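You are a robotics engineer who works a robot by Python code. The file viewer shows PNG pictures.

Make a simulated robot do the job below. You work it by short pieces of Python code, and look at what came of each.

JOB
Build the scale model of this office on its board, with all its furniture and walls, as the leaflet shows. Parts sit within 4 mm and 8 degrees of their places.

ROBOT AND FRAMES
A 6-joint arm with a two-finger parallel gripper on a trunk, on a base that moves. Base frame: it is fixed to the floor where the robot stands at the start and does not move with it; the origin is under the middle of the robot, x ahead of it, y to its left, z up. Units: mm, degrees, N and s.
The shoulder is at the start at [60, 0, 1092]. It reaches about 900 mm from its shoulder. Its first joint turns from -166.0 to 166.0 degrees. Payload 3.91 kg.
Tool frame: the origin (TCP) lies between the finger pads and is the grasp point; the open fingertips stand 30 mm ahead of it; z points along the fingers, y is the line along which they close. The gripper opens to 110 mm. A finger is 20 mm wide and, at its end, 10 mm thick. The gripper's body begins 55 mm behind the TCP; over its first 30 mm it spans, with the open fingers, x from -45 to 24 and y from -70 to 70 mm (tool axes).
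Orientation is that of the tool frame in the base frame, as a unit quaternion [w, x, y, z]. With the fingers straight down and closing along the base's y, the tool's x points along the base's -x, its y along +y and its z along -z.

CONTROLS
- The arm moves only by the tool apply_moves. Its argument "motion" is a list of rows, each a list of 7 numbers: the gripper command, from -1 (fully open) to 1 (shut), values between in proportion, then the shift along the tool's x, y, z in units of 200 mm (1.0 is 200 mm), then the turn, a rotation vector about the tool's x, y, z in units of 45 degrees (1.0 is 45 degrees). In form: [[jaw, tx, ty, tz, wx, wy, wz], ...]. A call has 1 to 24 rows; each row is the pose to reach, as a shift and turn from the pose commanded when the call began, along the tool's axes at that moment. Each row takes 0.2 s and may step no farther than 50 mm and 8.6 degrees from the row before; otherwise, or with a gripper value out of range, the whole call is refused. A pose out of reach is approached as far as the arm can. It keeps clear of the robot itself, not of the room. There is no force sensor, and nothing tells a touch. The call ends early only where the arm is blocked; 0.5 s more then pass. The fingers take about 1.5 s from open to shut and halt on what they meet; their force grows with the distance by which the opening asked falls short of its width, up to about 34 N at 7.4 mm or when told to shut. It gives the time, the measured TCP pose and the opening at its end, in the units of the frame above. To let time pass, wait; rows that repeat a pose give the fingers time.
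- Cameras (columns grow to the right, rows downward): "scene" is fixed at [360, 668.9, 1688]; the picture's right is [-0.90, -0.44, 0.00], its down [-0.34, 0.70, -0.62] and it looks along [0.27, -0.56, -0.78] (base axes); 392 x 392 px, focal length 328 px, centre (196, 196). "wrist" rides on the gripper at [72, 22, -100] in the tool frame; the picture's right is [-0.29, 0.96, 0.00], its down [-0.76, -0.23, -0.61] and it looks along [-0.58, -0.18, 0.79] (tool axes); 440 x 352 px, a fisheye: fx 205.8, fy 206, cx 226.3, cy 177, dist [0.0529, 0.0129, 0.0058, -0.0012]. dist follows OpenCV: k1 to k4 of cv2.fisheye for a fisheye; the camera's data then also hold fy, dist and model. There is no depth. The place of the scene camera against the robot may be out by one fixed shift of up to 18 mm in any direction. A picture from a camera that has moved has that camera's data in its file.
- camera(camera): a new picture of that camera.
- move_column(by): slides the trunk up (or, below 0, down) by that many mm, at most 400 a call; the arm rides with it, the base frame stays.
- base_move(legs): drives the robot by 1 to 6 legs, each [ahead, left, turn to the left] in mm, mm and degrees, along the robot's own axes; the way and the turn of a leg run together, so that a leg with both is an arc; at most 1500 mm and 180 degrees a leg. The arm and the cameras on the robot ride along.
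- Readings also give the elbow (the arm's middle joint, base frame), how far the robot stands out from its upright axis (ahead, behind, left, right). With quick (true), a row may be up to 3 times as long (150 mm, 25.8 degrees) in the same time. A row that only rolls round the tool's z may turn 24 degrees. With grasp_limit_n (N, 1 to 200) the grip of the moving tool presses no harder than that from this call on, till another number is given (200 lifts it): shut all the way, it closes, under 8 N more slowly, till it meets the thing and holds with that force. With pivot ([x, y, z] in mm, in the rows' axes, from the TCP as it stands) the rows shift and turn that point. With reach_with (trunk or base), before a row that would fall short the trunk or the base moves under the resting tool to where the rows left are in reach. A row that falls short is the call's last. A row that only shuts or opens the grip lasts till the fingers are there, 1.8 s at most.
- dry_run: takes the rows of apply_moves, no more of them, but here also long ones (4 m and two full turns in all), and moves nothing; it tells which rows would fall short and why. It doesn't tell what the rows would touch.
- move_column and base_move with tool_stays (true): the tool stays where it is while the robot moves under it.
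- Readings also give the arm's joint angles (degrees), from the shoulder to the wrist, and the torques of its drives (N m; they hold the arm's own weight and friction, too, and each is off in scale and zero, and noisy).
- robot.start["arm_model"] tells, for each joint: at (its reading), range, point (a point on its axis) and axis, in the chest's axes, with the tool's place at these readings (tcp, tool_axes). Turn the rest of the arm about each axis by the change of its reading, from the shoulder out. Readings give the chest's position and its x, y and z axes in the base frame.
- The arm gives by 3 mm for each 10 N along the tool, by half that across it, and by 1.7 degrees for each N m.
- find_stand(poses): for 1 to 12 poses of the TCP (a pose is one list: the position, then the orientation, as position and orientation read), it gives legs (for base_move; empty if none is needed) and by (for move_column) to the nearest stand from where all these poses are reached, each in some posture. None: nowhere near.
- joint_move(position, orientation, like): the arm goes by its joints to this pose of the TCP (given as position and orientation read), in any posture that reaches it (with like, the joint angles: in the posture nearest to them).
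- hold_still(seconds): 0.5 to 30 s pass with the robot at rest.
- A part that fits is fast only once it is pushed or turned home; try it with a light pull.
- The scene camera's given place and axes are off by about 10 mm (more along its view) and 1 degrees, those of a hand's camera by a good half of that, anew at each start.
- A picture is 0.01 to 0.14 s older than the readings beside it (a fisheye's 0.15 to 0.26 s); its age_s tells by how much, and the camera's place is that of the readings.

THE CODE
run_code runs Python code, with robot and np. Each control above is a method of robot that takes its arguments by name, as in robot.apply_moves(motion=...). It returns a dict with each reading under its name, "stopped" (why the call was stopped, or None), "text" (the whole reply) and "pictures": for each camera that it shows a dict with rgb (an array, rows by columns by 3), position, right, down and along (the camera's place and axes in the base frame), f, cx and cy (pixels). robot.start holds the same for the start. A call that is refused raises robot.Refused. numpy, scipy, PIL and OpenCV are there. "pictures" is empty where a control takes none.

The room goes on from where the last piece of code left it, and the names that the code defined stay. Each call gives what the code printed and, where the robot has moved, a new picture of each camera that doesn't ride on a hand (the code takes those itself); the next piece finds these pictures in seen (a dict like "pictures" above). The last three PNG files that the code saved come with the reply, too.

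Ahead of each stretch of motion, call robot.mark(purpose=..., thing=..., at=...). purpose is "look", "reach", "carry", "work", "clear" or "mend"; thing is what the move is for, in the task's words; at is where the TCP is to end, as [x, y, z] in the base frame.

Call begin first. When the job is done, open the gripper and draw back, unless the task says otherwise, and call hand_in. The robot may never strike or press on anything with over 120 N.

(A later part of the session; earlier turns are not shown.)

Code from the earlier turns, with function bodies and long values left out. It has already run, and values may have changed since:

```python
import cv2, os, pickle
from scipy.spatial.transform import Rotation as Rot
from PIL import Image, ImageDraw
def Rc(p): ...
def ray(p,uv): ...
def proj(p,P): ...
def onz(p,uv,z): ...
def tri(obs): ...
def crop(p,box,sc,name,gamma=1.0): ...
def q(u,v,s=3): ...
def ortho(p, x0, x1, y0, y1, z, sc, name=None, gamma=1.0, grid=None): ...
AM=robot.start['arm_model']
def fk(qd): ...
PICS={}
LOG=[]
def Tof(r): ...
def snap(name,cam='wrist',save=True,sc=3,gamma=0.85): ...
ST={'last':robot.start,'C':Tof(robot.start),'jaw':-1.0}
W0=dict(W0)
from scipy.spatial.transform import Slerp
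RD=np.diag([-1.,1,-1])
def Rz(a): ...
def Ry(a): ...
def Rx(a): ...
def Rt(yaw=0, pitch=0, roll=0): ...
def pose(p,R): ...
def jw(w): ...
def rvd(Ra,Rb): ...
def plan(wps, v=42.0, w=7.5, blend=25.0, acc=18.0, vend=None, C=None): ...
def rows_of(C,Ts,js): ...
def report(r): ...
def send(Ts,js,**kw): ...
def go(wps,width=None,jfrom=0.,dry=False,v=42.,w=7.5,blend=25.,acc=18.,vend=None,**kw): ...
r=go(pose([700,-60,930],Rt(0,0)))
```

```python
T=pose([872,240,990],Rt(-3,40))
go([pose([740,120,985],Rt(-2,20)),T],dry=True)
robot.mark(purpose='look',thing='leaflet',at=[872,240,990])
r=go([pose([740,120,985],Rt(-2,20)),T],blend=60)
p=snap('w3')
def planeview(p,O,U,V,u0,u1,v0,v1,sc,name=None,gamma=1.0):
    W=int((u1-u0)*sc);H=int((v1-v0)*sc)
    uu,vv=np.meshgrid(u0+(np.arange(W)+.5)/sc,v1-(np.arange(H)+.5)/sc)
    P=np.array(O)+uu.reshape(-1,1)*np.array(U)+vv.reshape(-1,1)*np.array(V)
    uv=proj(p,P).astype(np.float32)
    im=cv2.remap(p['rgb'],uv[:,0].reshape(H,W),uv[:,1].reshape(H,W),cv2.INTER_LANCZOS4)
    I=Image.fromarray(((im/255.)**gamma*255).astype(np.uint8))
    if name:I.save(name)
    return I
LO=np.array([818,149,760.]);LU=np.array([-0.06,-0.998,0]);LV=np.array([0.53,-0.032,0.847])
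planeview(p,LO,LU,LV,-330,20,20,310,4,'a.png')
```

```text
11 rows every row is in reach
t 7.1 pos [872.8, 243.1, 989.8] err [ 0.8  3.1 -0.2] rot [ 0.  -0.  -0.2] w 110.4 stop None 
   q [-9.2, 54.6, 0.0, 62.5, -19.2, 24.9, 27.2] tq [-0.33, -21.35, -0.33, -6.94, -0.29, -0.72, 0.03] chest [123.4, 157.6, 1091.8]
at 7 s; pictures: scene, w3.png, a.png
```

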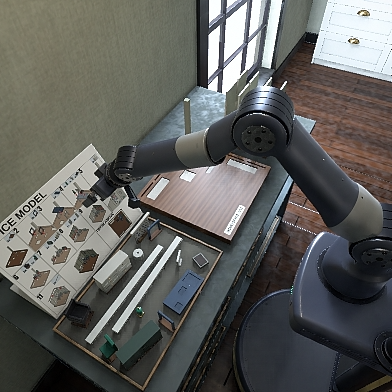

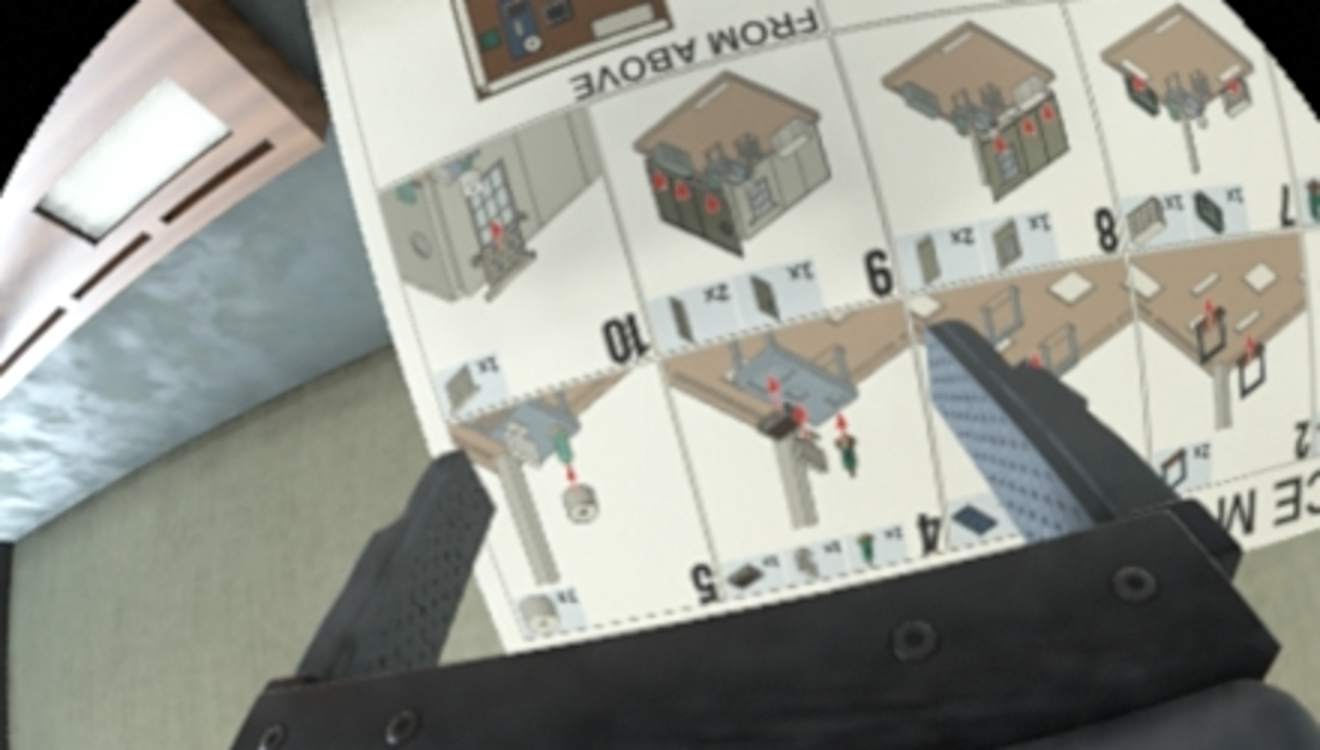

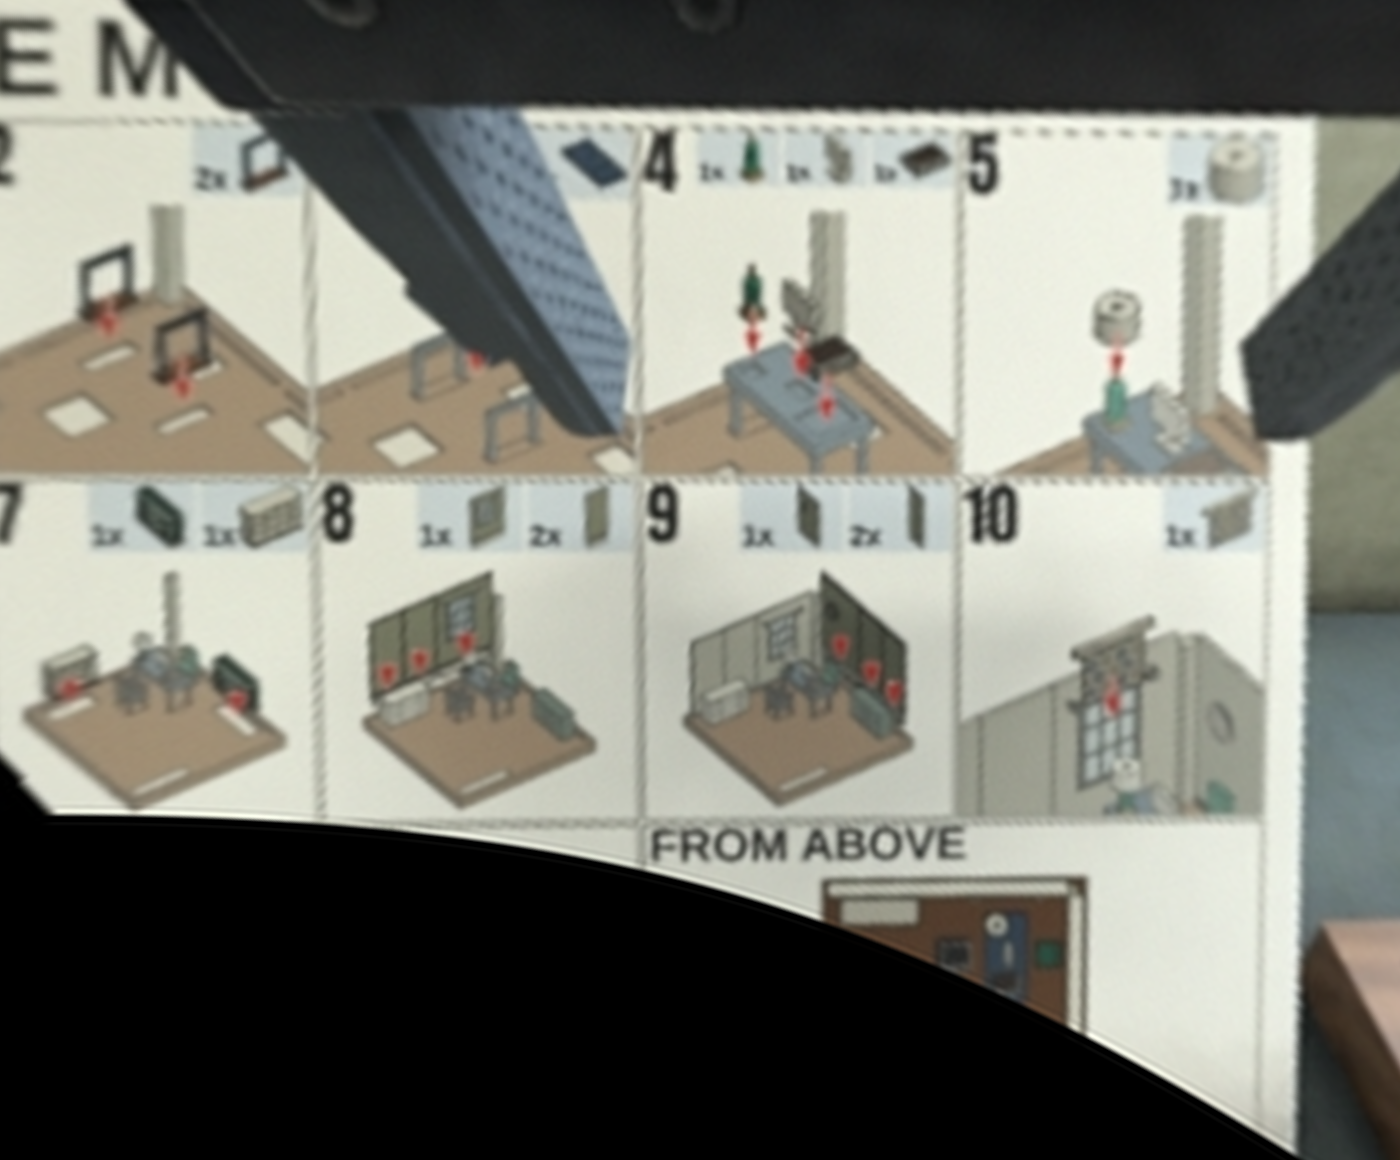

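```python
LN=np.cross(LU,LV);print(LN)
def leafpose(t,s,d,pitch=40):
    R=Rt(-3,pitch);cam=LO-t*LU+s*LV+d*LN
    return pose(cam-R@np.array([72,22,-100.]),R)
T=leafpose(150,72,176);print(T[:3,3],(T[:3,3]+30*T[:3,2]-LO)@LN)
robot.mark(purpose='look',thing='leaflet',at=list(T[:3,3].round()))
r=go(T)
p=snap('w4')
planeview(p,LO,LU,LV,-290,0,-10,180,5,'a.png',0.8)
```

```text
[-0.8  0.1  0.5]
[834.5 277.1 884.1] 29.90513559627897
t 8.6 pos [834.5, 282.0, 884.5] err [-0.   4.9  0.4] rot [ 0.   0.1 -0. ] w 110.4 stop None 
   q [-14.0, 61.8, 0.0, 70.4, -50.6, 14.2, 63.1] tq [0.03, -21.76, -0.33, -5.54, -0.17, -0.25, -0.06] chest [123.4, 157.8, 1091.9]
at 9 s; pictures: scene, w4.png, a.png
```

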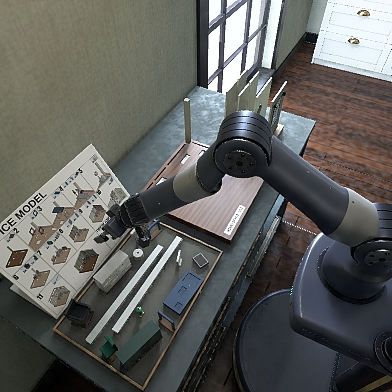

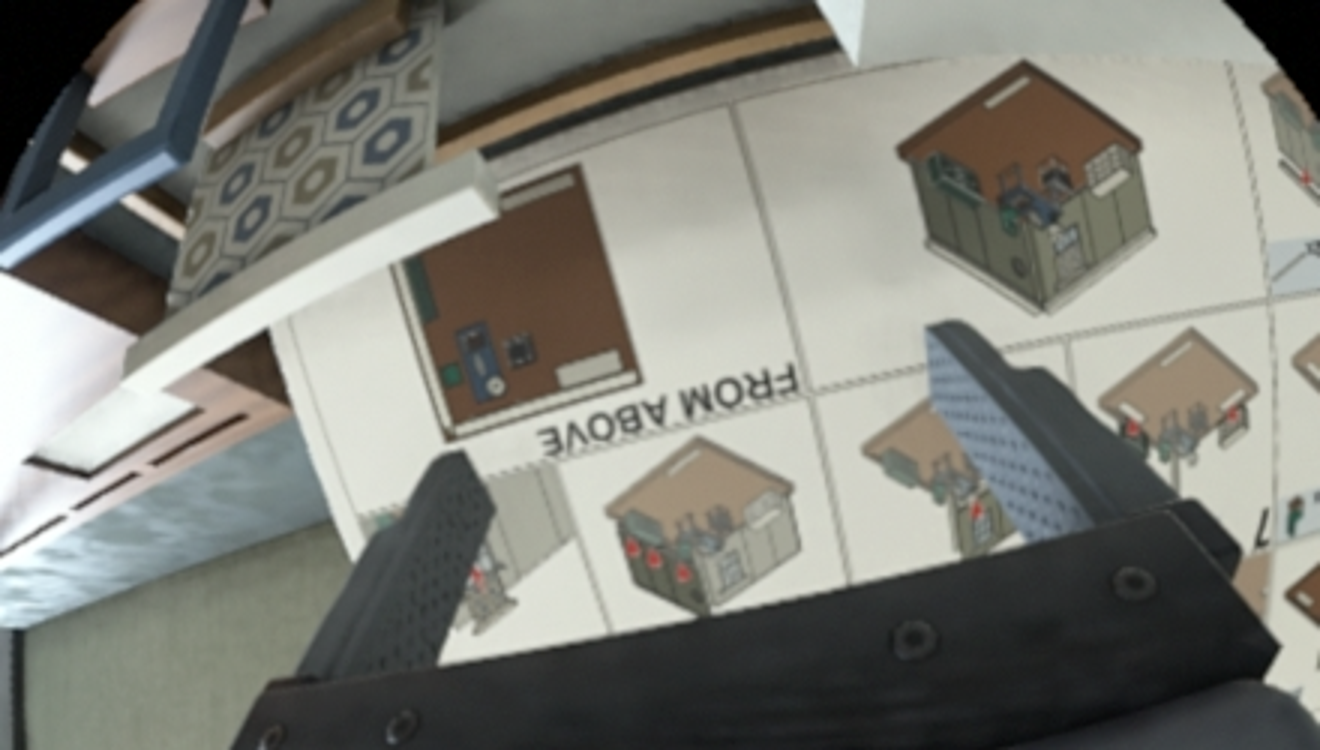

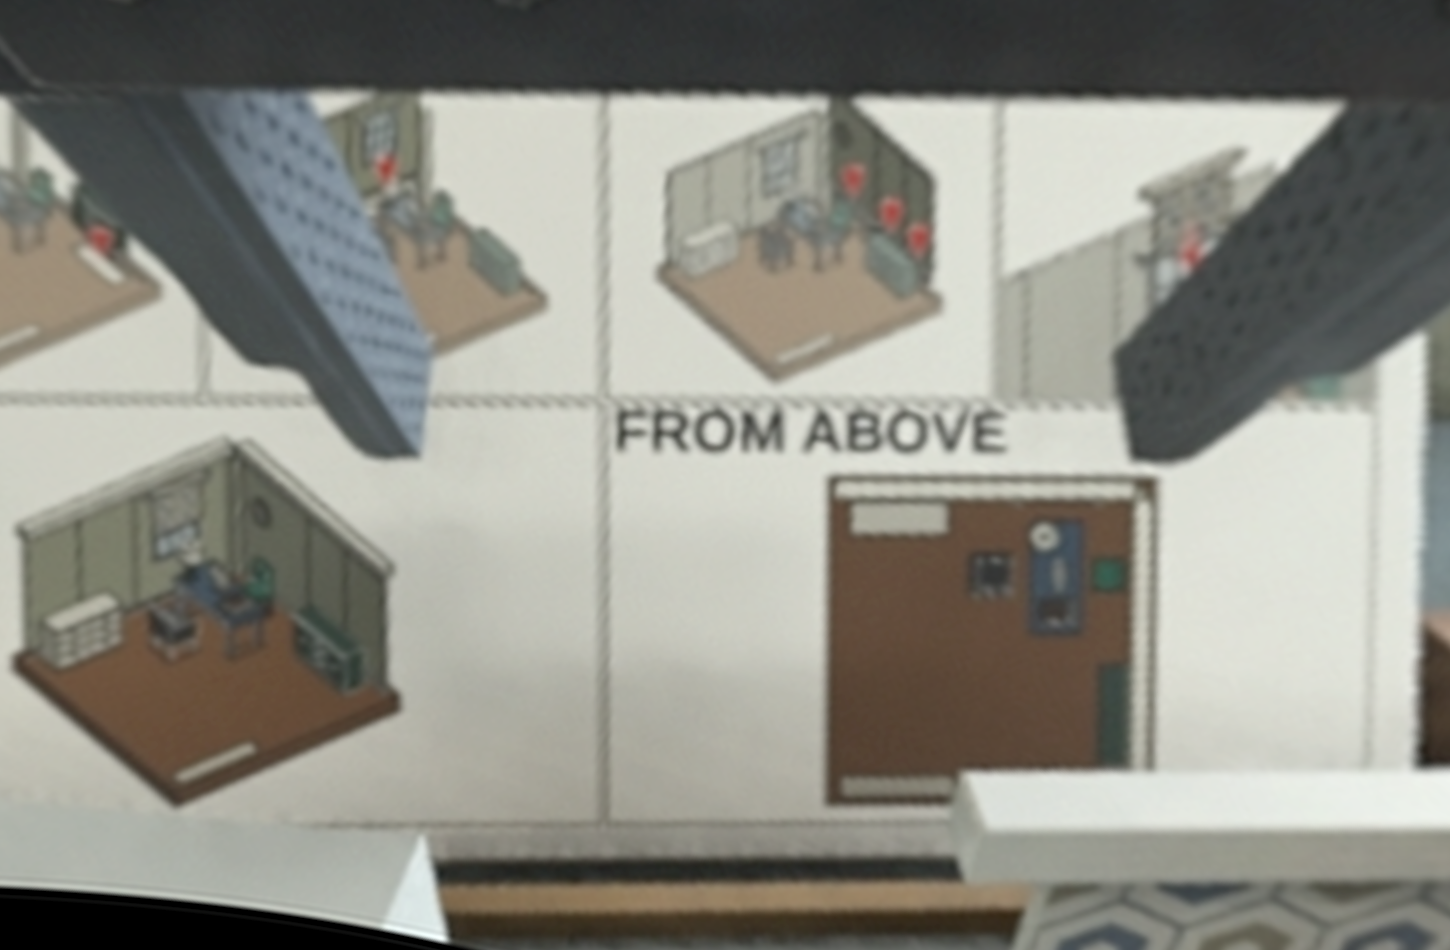

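```python
np.set_printoptions(precision=2,suppress=True,linewidth=170)
for C,r in LOG:
    T=fk(r['joint angles']);A=np.array(r['chest axes']).T
    print(C[:3,3],r['position'],A@T[:3,3]+r['chest position'],r['orientation'],r['chest axes'][0])
for n in ['w0','w1','w2','w3','w4']:
    p=PICS[n];T=p['T'];print(n,T[:3,:3].T@(p['position']-T[:3,3]),(T[:3,:3].T@Rc(p)).T.round(4).ravel()*100)
p=PICS['w4']
a=planeview(p,LO,LU,LV,-295,-200,10,100,9,None,0.7);b=planeview(p,LO,LU,LV,-130,-50,10,100,9,None,0.6)
I=Image.new('RGB',(a.width+b.width,a.height));I.paste(a,(0,0));I.paste(b,(a.width,0));I.save('a.png')
planeview(PICS['w3'],LO,LU,LV,-175,-5,185,280,9,'b.png',0.9)
```

```text
[700. -60. 930.] [700.3, -57.8, 928.1] [698.64 -57.7  928.75] [0.0, 0.0, 1.0, 0.0] [1.0, 0.0017, -0.001]
[872. 240. 990.] [872.8, 243.1, 989.8] [871.57 241.67 989.49] [0.342, 0.026, 0.939, -0.009] [1.0, 0.0016, -0.0012]
[834.51 277.12 884.09] [834.5, 282.0, 884.5] [833.57 281.12 884.7 ] [0.341, 0.025, 0.94, -0.009] [1.0, 0.0016, -0.0012]
w0 [  72.34   21.86 -100.  ] [-28.9   95.73  -0.06 -76.09 -23.01 -60.67 -58.1  -17.49  79.49]
w1 [  70.9   21.  -100.4] [-28.9   95.73   0.2  -76.1  -22.84 -60.72 -58.09 -17.7   79.45]
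w2 [  71.7   21.1 -101.1] [-28.87  95.74   0.01 -76.05 -22.93 -60.76 -58.17 -17.55  79.43]
w3 [ 70.81  20.95 -99.53] [-29.02  95.69   0.29 -76.21 -22.93 -60.54 -57.87 -17.79  79.59]
w4 [ 71.23  21.63 -99.9 ] [-29.13  95.66   0.28 -76.02 -22.96 -60.78 -58.08 -17.92  79.41]
at 9 s; pictures: a.png, b.png
```

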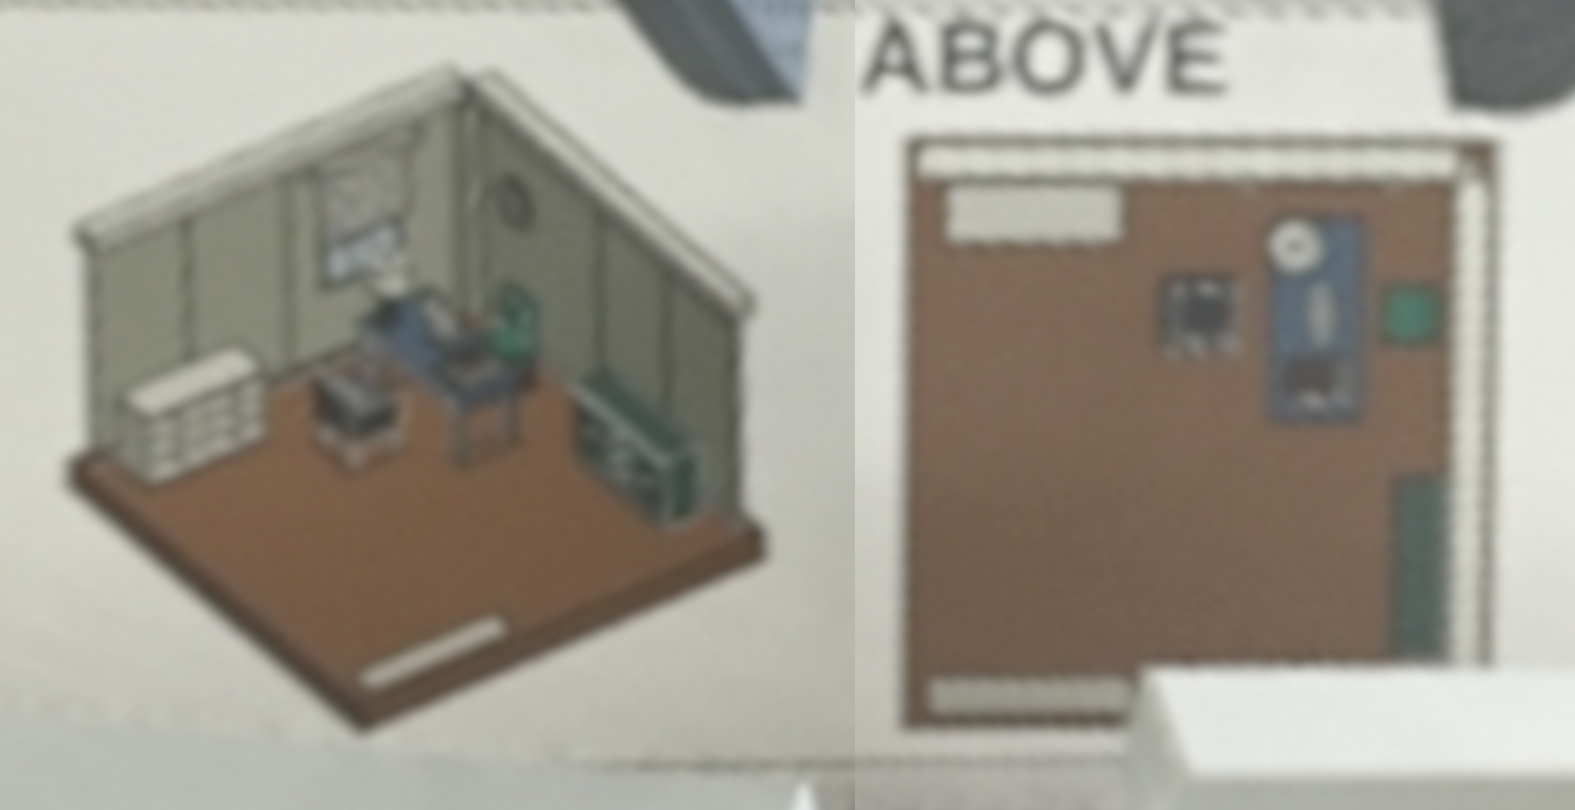

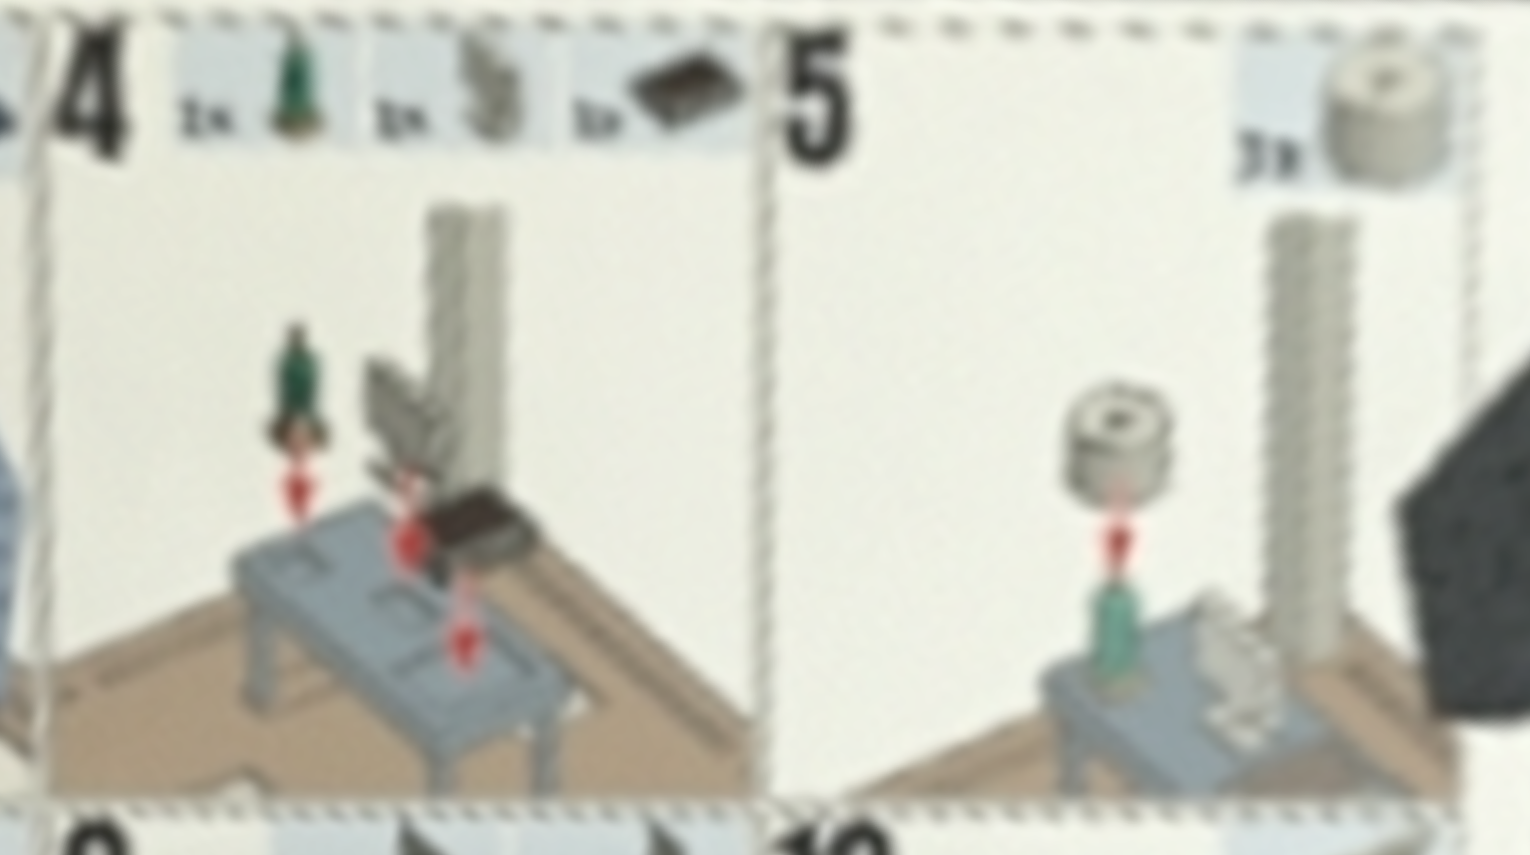

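```python
T=leafpose(345,112,190);print(T[:3,3],(T[:3,3]+30*T[:3,2]-LO)@LN)
robot.mark(purpose='look',thing='leaflet',at=list(T[:3,3].round()))
r=go(T)
p=snap('w5')
planeview(p,LO,LU,LV,-430,-160,-10,230,5,'a.png',0.8)
a=planeview(p,LO,LU,LV,-420,-330,5,185,8,None,0.8);b=planeview(p,LO,LU,LV,-335,-215,5,185,8,None,0.8)
I=Image.new('RGB',(a.width+b.width,a.height));I.paste(a,(0,0));I.paste(b,(a.width,0));I.save('b.png')
```

```text
[855.57 471.16 925.4 ] 43.89025703518283
t 10.9 pos [853.5, 471.0, 926.5] err [-2.07 -0.16  1.1 ] rot [-0.16  0.13 -0.23] w 110.4 stop None 
   q [-30.6, 69.7, 0.0, 43.9, -36.1, 37.3, 57.4] tq [0.29, -24.72, -0.27, -6.97, -0.43, -0.5, -0.05] chest [123.8, 158.7, 1092.8]
at 11 s; pictures: scene, w5.png, a.png, b.png
```

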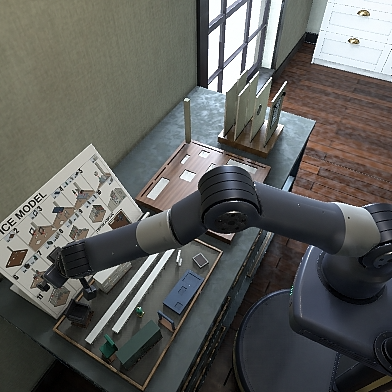

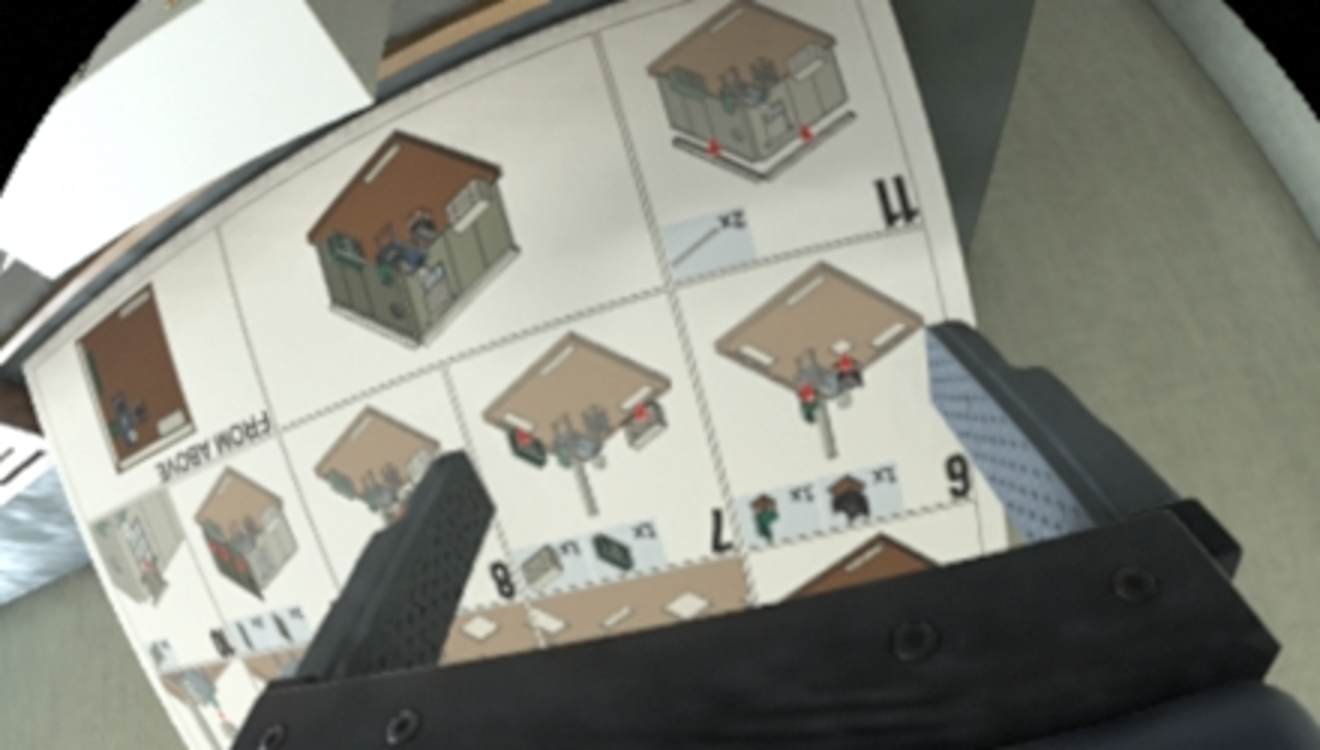

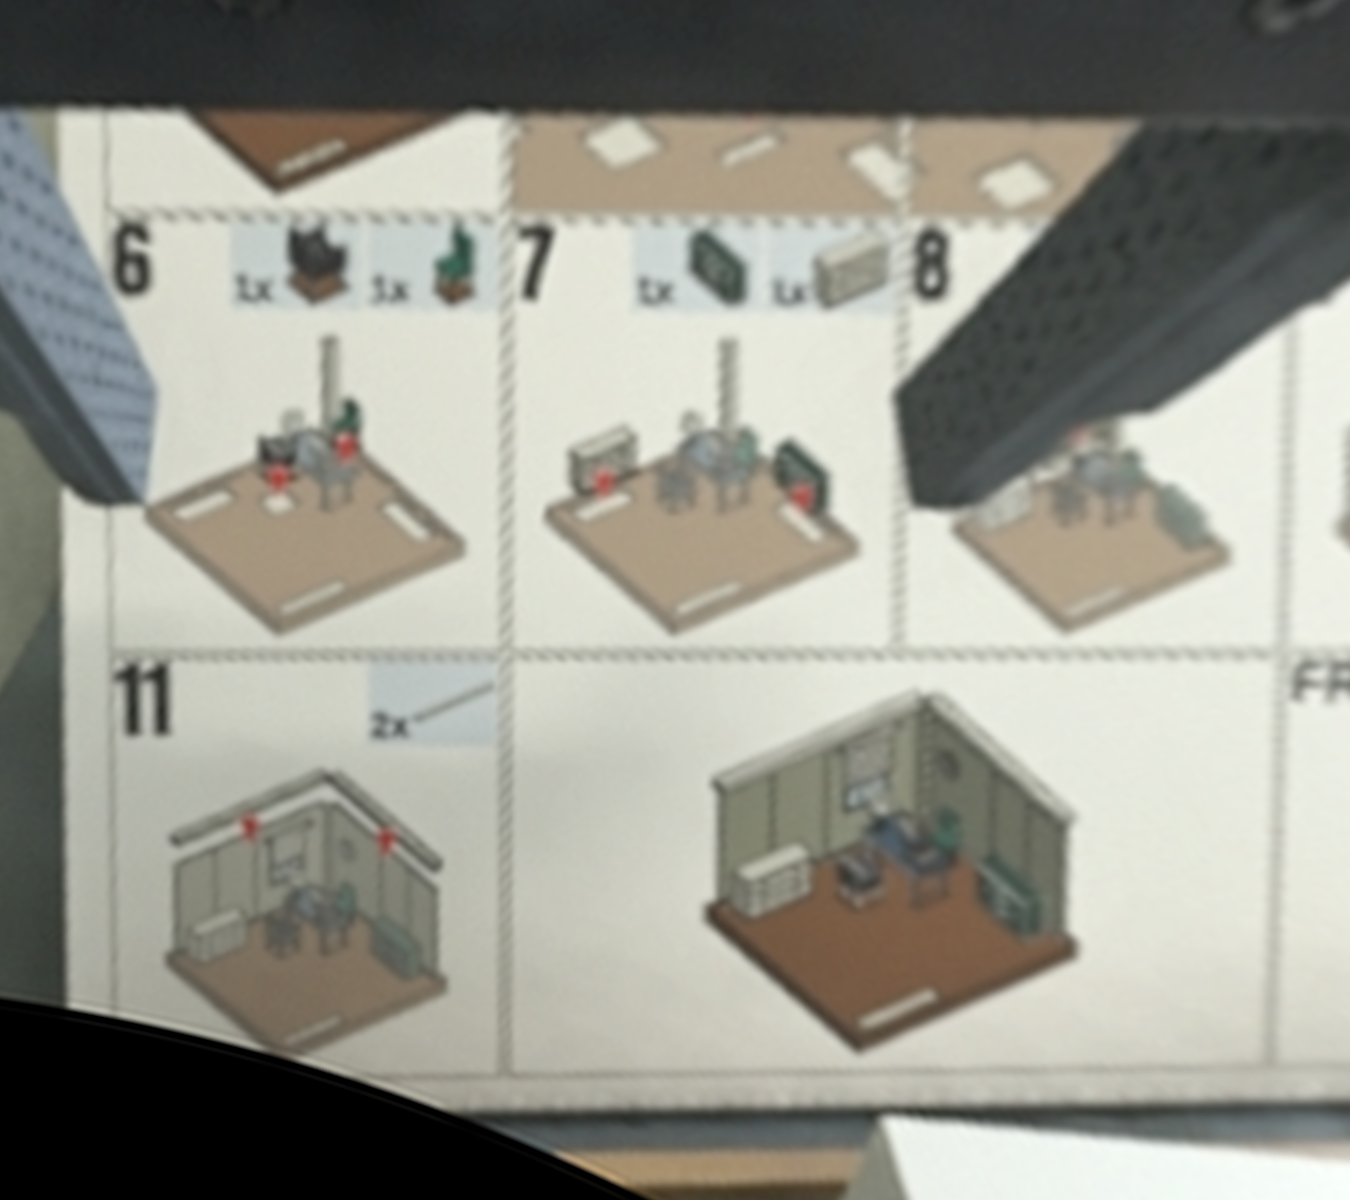

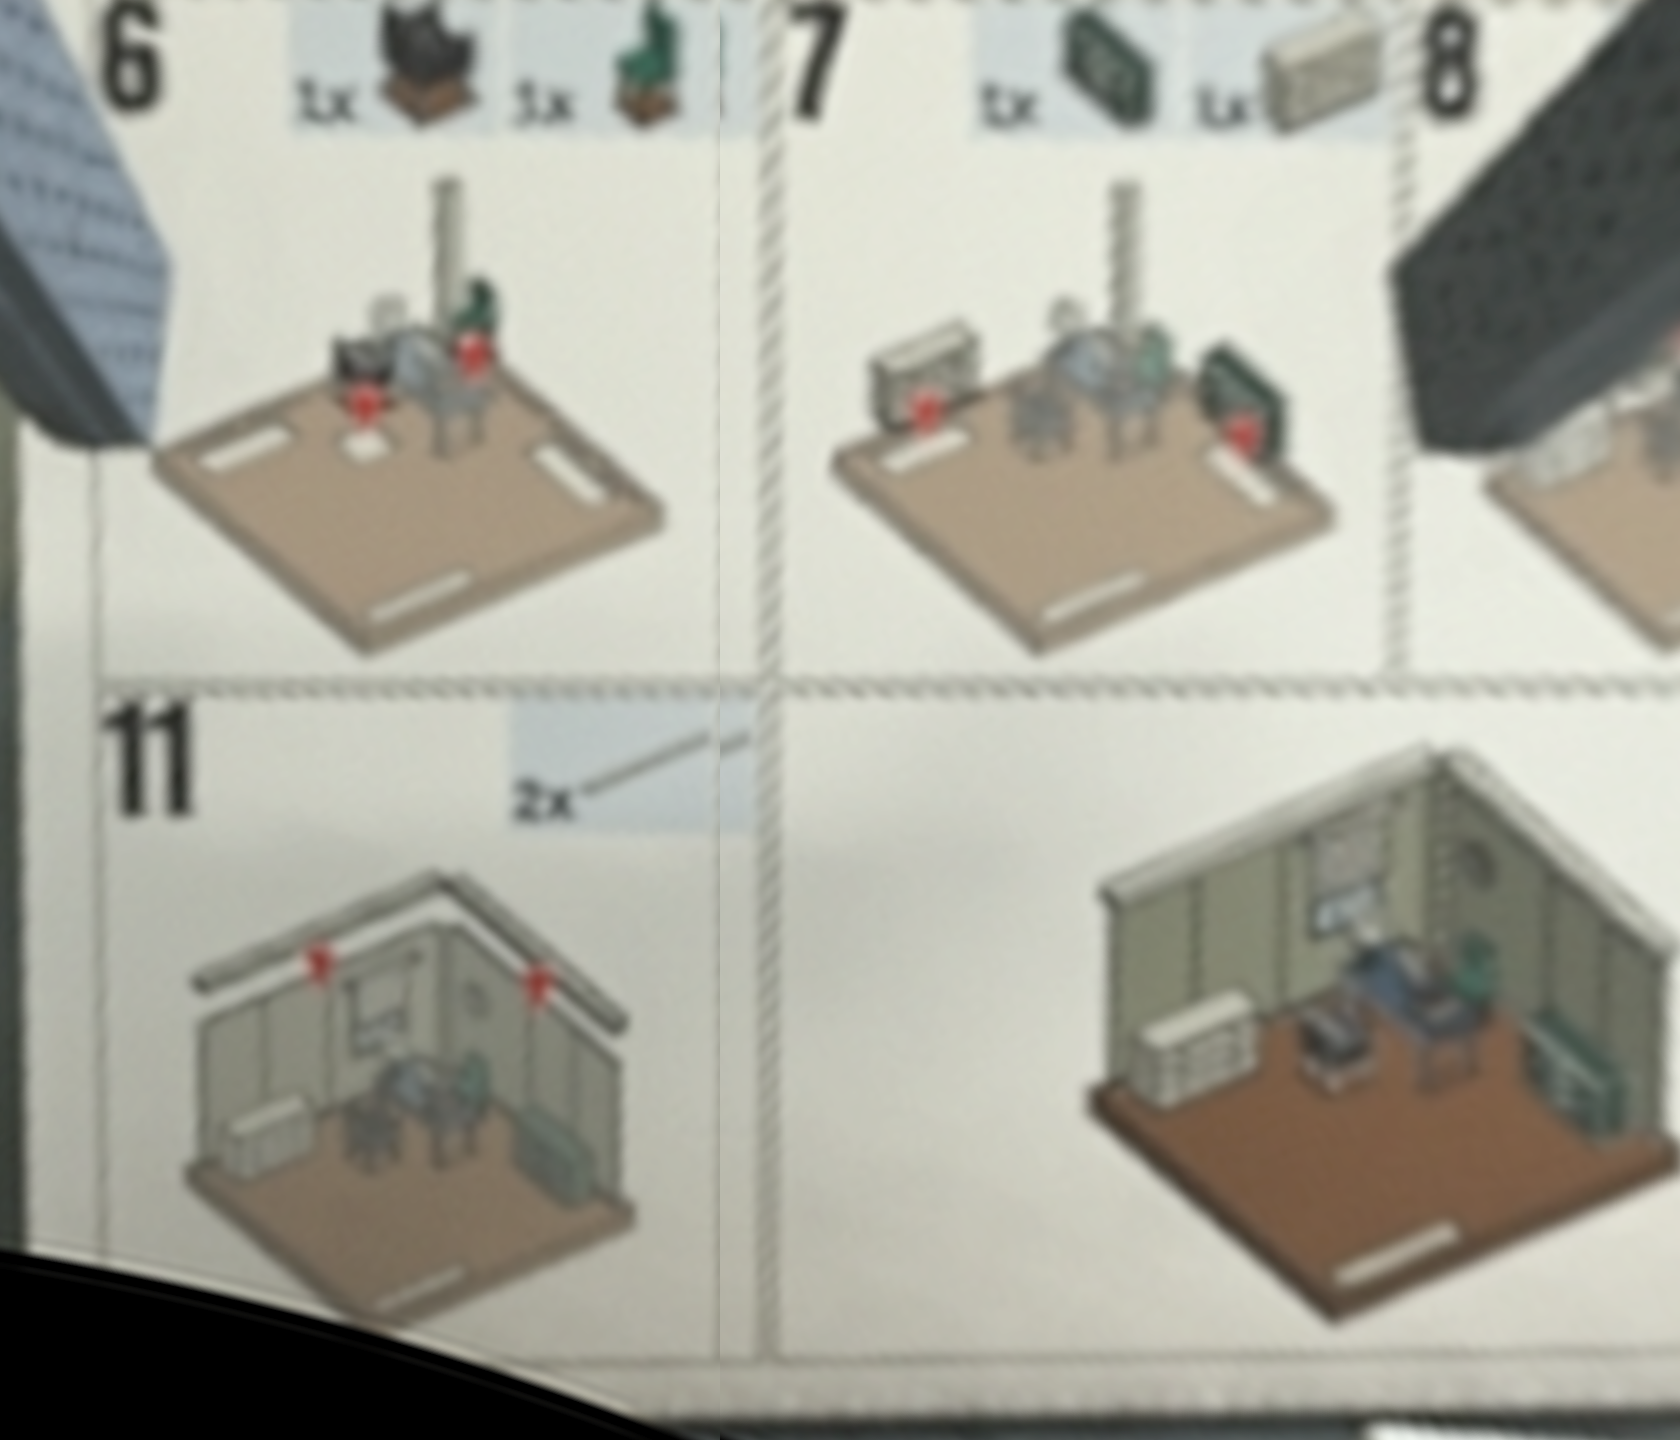

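```python
T=pose([650,450,925],Rt(-10,0))
robot.mark(purpose='reach',thing='desk leg',at=[555,440,850])
r=go([pose([760,462,945],Rt(-6,22)),T],blend=40)
p=snap('w6')
ortho(p,490,850,150,640,765,3,'a.png',0.7,50)
```

```text
t 12.8 pos [646.9, 450.1, 925.4] err [-3.1  0.1  0.4] rot [ 0.1  -0.12  0.24] w 110.4 stop None 
   q [-32.1, 53.7, 0.0, 67.7, 0.0, 58.4, 41.9] tq [-0.03, -20.5, -0.32, -6.05, 0.01, 0.0, -0.03] chest [123.5, 158.6, 1092.8]
at 13 s; pictures: scene, w6.png, a.png
```

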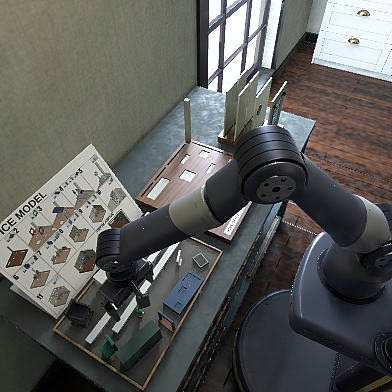

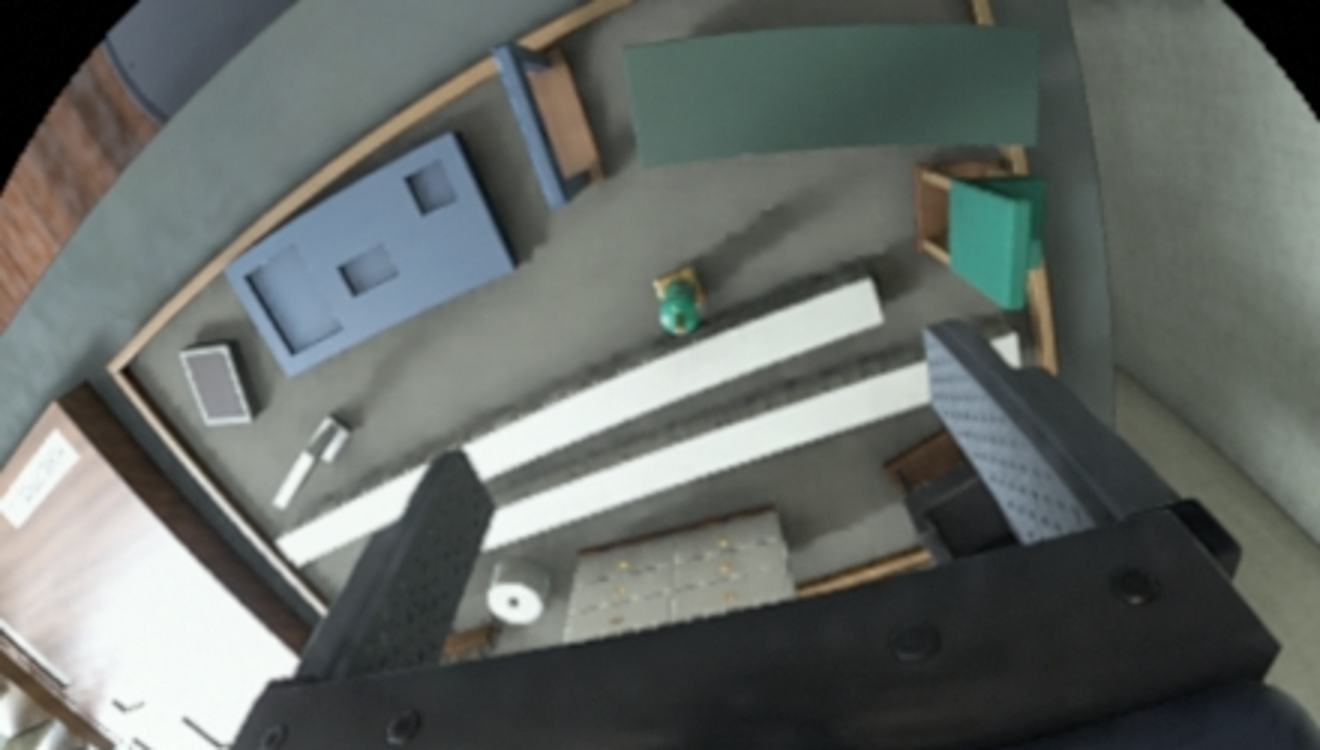

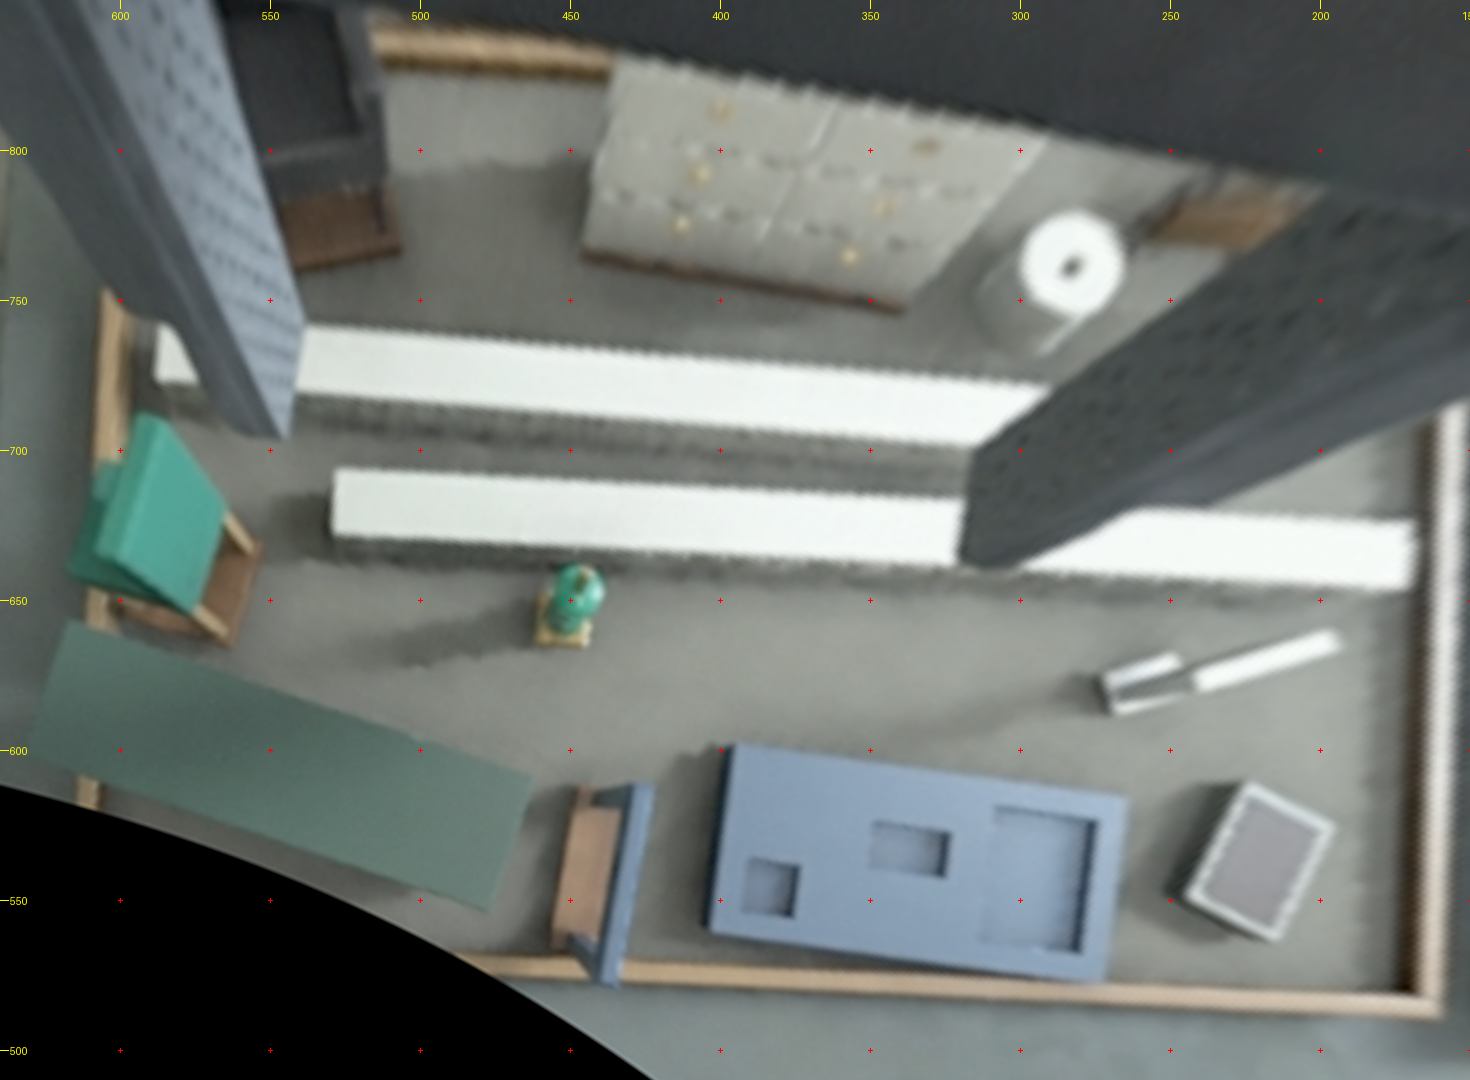

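```python
def zoom(p,box,sc,gamma=0.8,marks=None,lines=None,grid=10,norm=False):
    x0,y0,x1,y1=box
    M=np.array([[1/sc,0,x0+0.5/sc-0.5],[0,1/sc,y0+0.5/sc-0.5]])
    im=cv2.warpAffine(p['rgb'],M,(int((x1-x0)*sc),int((y1-y0)*sc)),flags=cv2.INTER_CUBIC|cv2.WARP_INVERSE_MAP)
    im=im/255.
    if norm:
        lo,hi=np.percentile(im,[0.5,99.5]);im=np.clip((im-lo)/(hi-lo),0,1)
    I=Image.fromarray((im**gamma*255).astype(np.uint8));d=ImageDraw.Draw(I)
    f=lambda u,v:((u-x0+.5)*sc-.5,(v-y0+.5)*sc-.5)
    if grid:
        for u in range(int(np.ceil(x0/grid)*grid),int(x1),grid):
            a,_=f(u,0);d.line([(a,0),(a,6)],fill=(255,255,0));d.text((a-8,7),str(u),fill=(255,255,0))
        for v in range(int(np.ceil(y0/grid)*grid),int(y1),grid):
            _,b=f(0,v);d.line([(0,b),(6,b)],fill=(255,255,0));d.text((8,b-5),str(v),fill=(255,255,0))
    for m in (marks if marks is not None else []):
        a,b=f(*m);d.line([(a-5,b),(a+5,b)],fill=(255,0,0));d.line([(a,b-5),(a,b+5)],fill=(255,0,0))
    for L in (lines or []):
        col=(255,0,0)
        if isinstance(L,tuple): L,col=L
        d.line([f(*m) for m in L],fill=col)
    return I
def tile(ims,name,cols=None):
    cols=cols or len(ims);w=max(i.width for i in ims);h=max(i.height for i in ims);rows=int(np.ceil(len(ims)/cols))
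    I=Image.new('RGB',(w*cols,h*rows))
    for k,i in enumerate(ims):I.paste(i,((k%cols)*w,(k//cols)*h))
    I.save(name)
RC0=Rot.from_matrix([PICS[n]['T'][:3,:3].T@Rc(PICS[n]) for n in PICS]).mean().as_matrix()
TC0=np.array([72,22,-100.]);print(np.mean([PICS[n]['T'][:3,:3].T@(PICS[n]['position']-PICS[n]['T'][:3,3]) for n in PICS],0),RC0.T*100)
def cam_at(T,he,base=None):
    p=dict(base if base is not None else W0);R=T[:3,:3]@Rot.from_rotvec(np.radians(he[3:6])).as_matrix()@RC0
    p['position']=T[:3,3]+T[:3,:3]@(TC0+he[:3]);p['right'],p['down'],p['along']=R.T;return p
c=cam_at(np.eye(4),np.zeros(6))
F=[[x,y,30] for x in(-10,10) for y in(-55.2,55.2,-65.2,65.2)]
m=proj(c,F);print(np.c_[F,m])
tile([zoom(PICS['w4'],(90,140,180,235),9,0.6,m),zoom(PICS['w4'],(295,95,385,190),9,0.8,m)],'a.png')
tile([zoom(PICS['w2'],(90,140,180,235),9,0.6,m),zoom(PICS['w2'],(295,95,385,190),9,0.8,m)],'b.png')
```

```text
[ 71.44  21.57 -99.79] [[-28.95  95.72   0.1 ]
 [-76.07 -22.94 -60.72]
 [-58.1  -17.65  79.45]]
[[-10.   -55.2   30.   165.28 178.4 ]
 [-10.    55.2   30.   301.71 144.2 ]
 [-10.   -65.2   30.   155.04 181.12]
 [-10.    65.2   30.   314.37 141.21]
 [ 10.   -55.2   30.   153.95 158.75]
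 [ 10.    55.2   30.   298.84 119.62]
 [ 10.   -65.2   30.   143.39 162.06]
 [ 10.    65.2   30.   312.4  116.54]]
at 13 s; pictures: a.png, b.png
```

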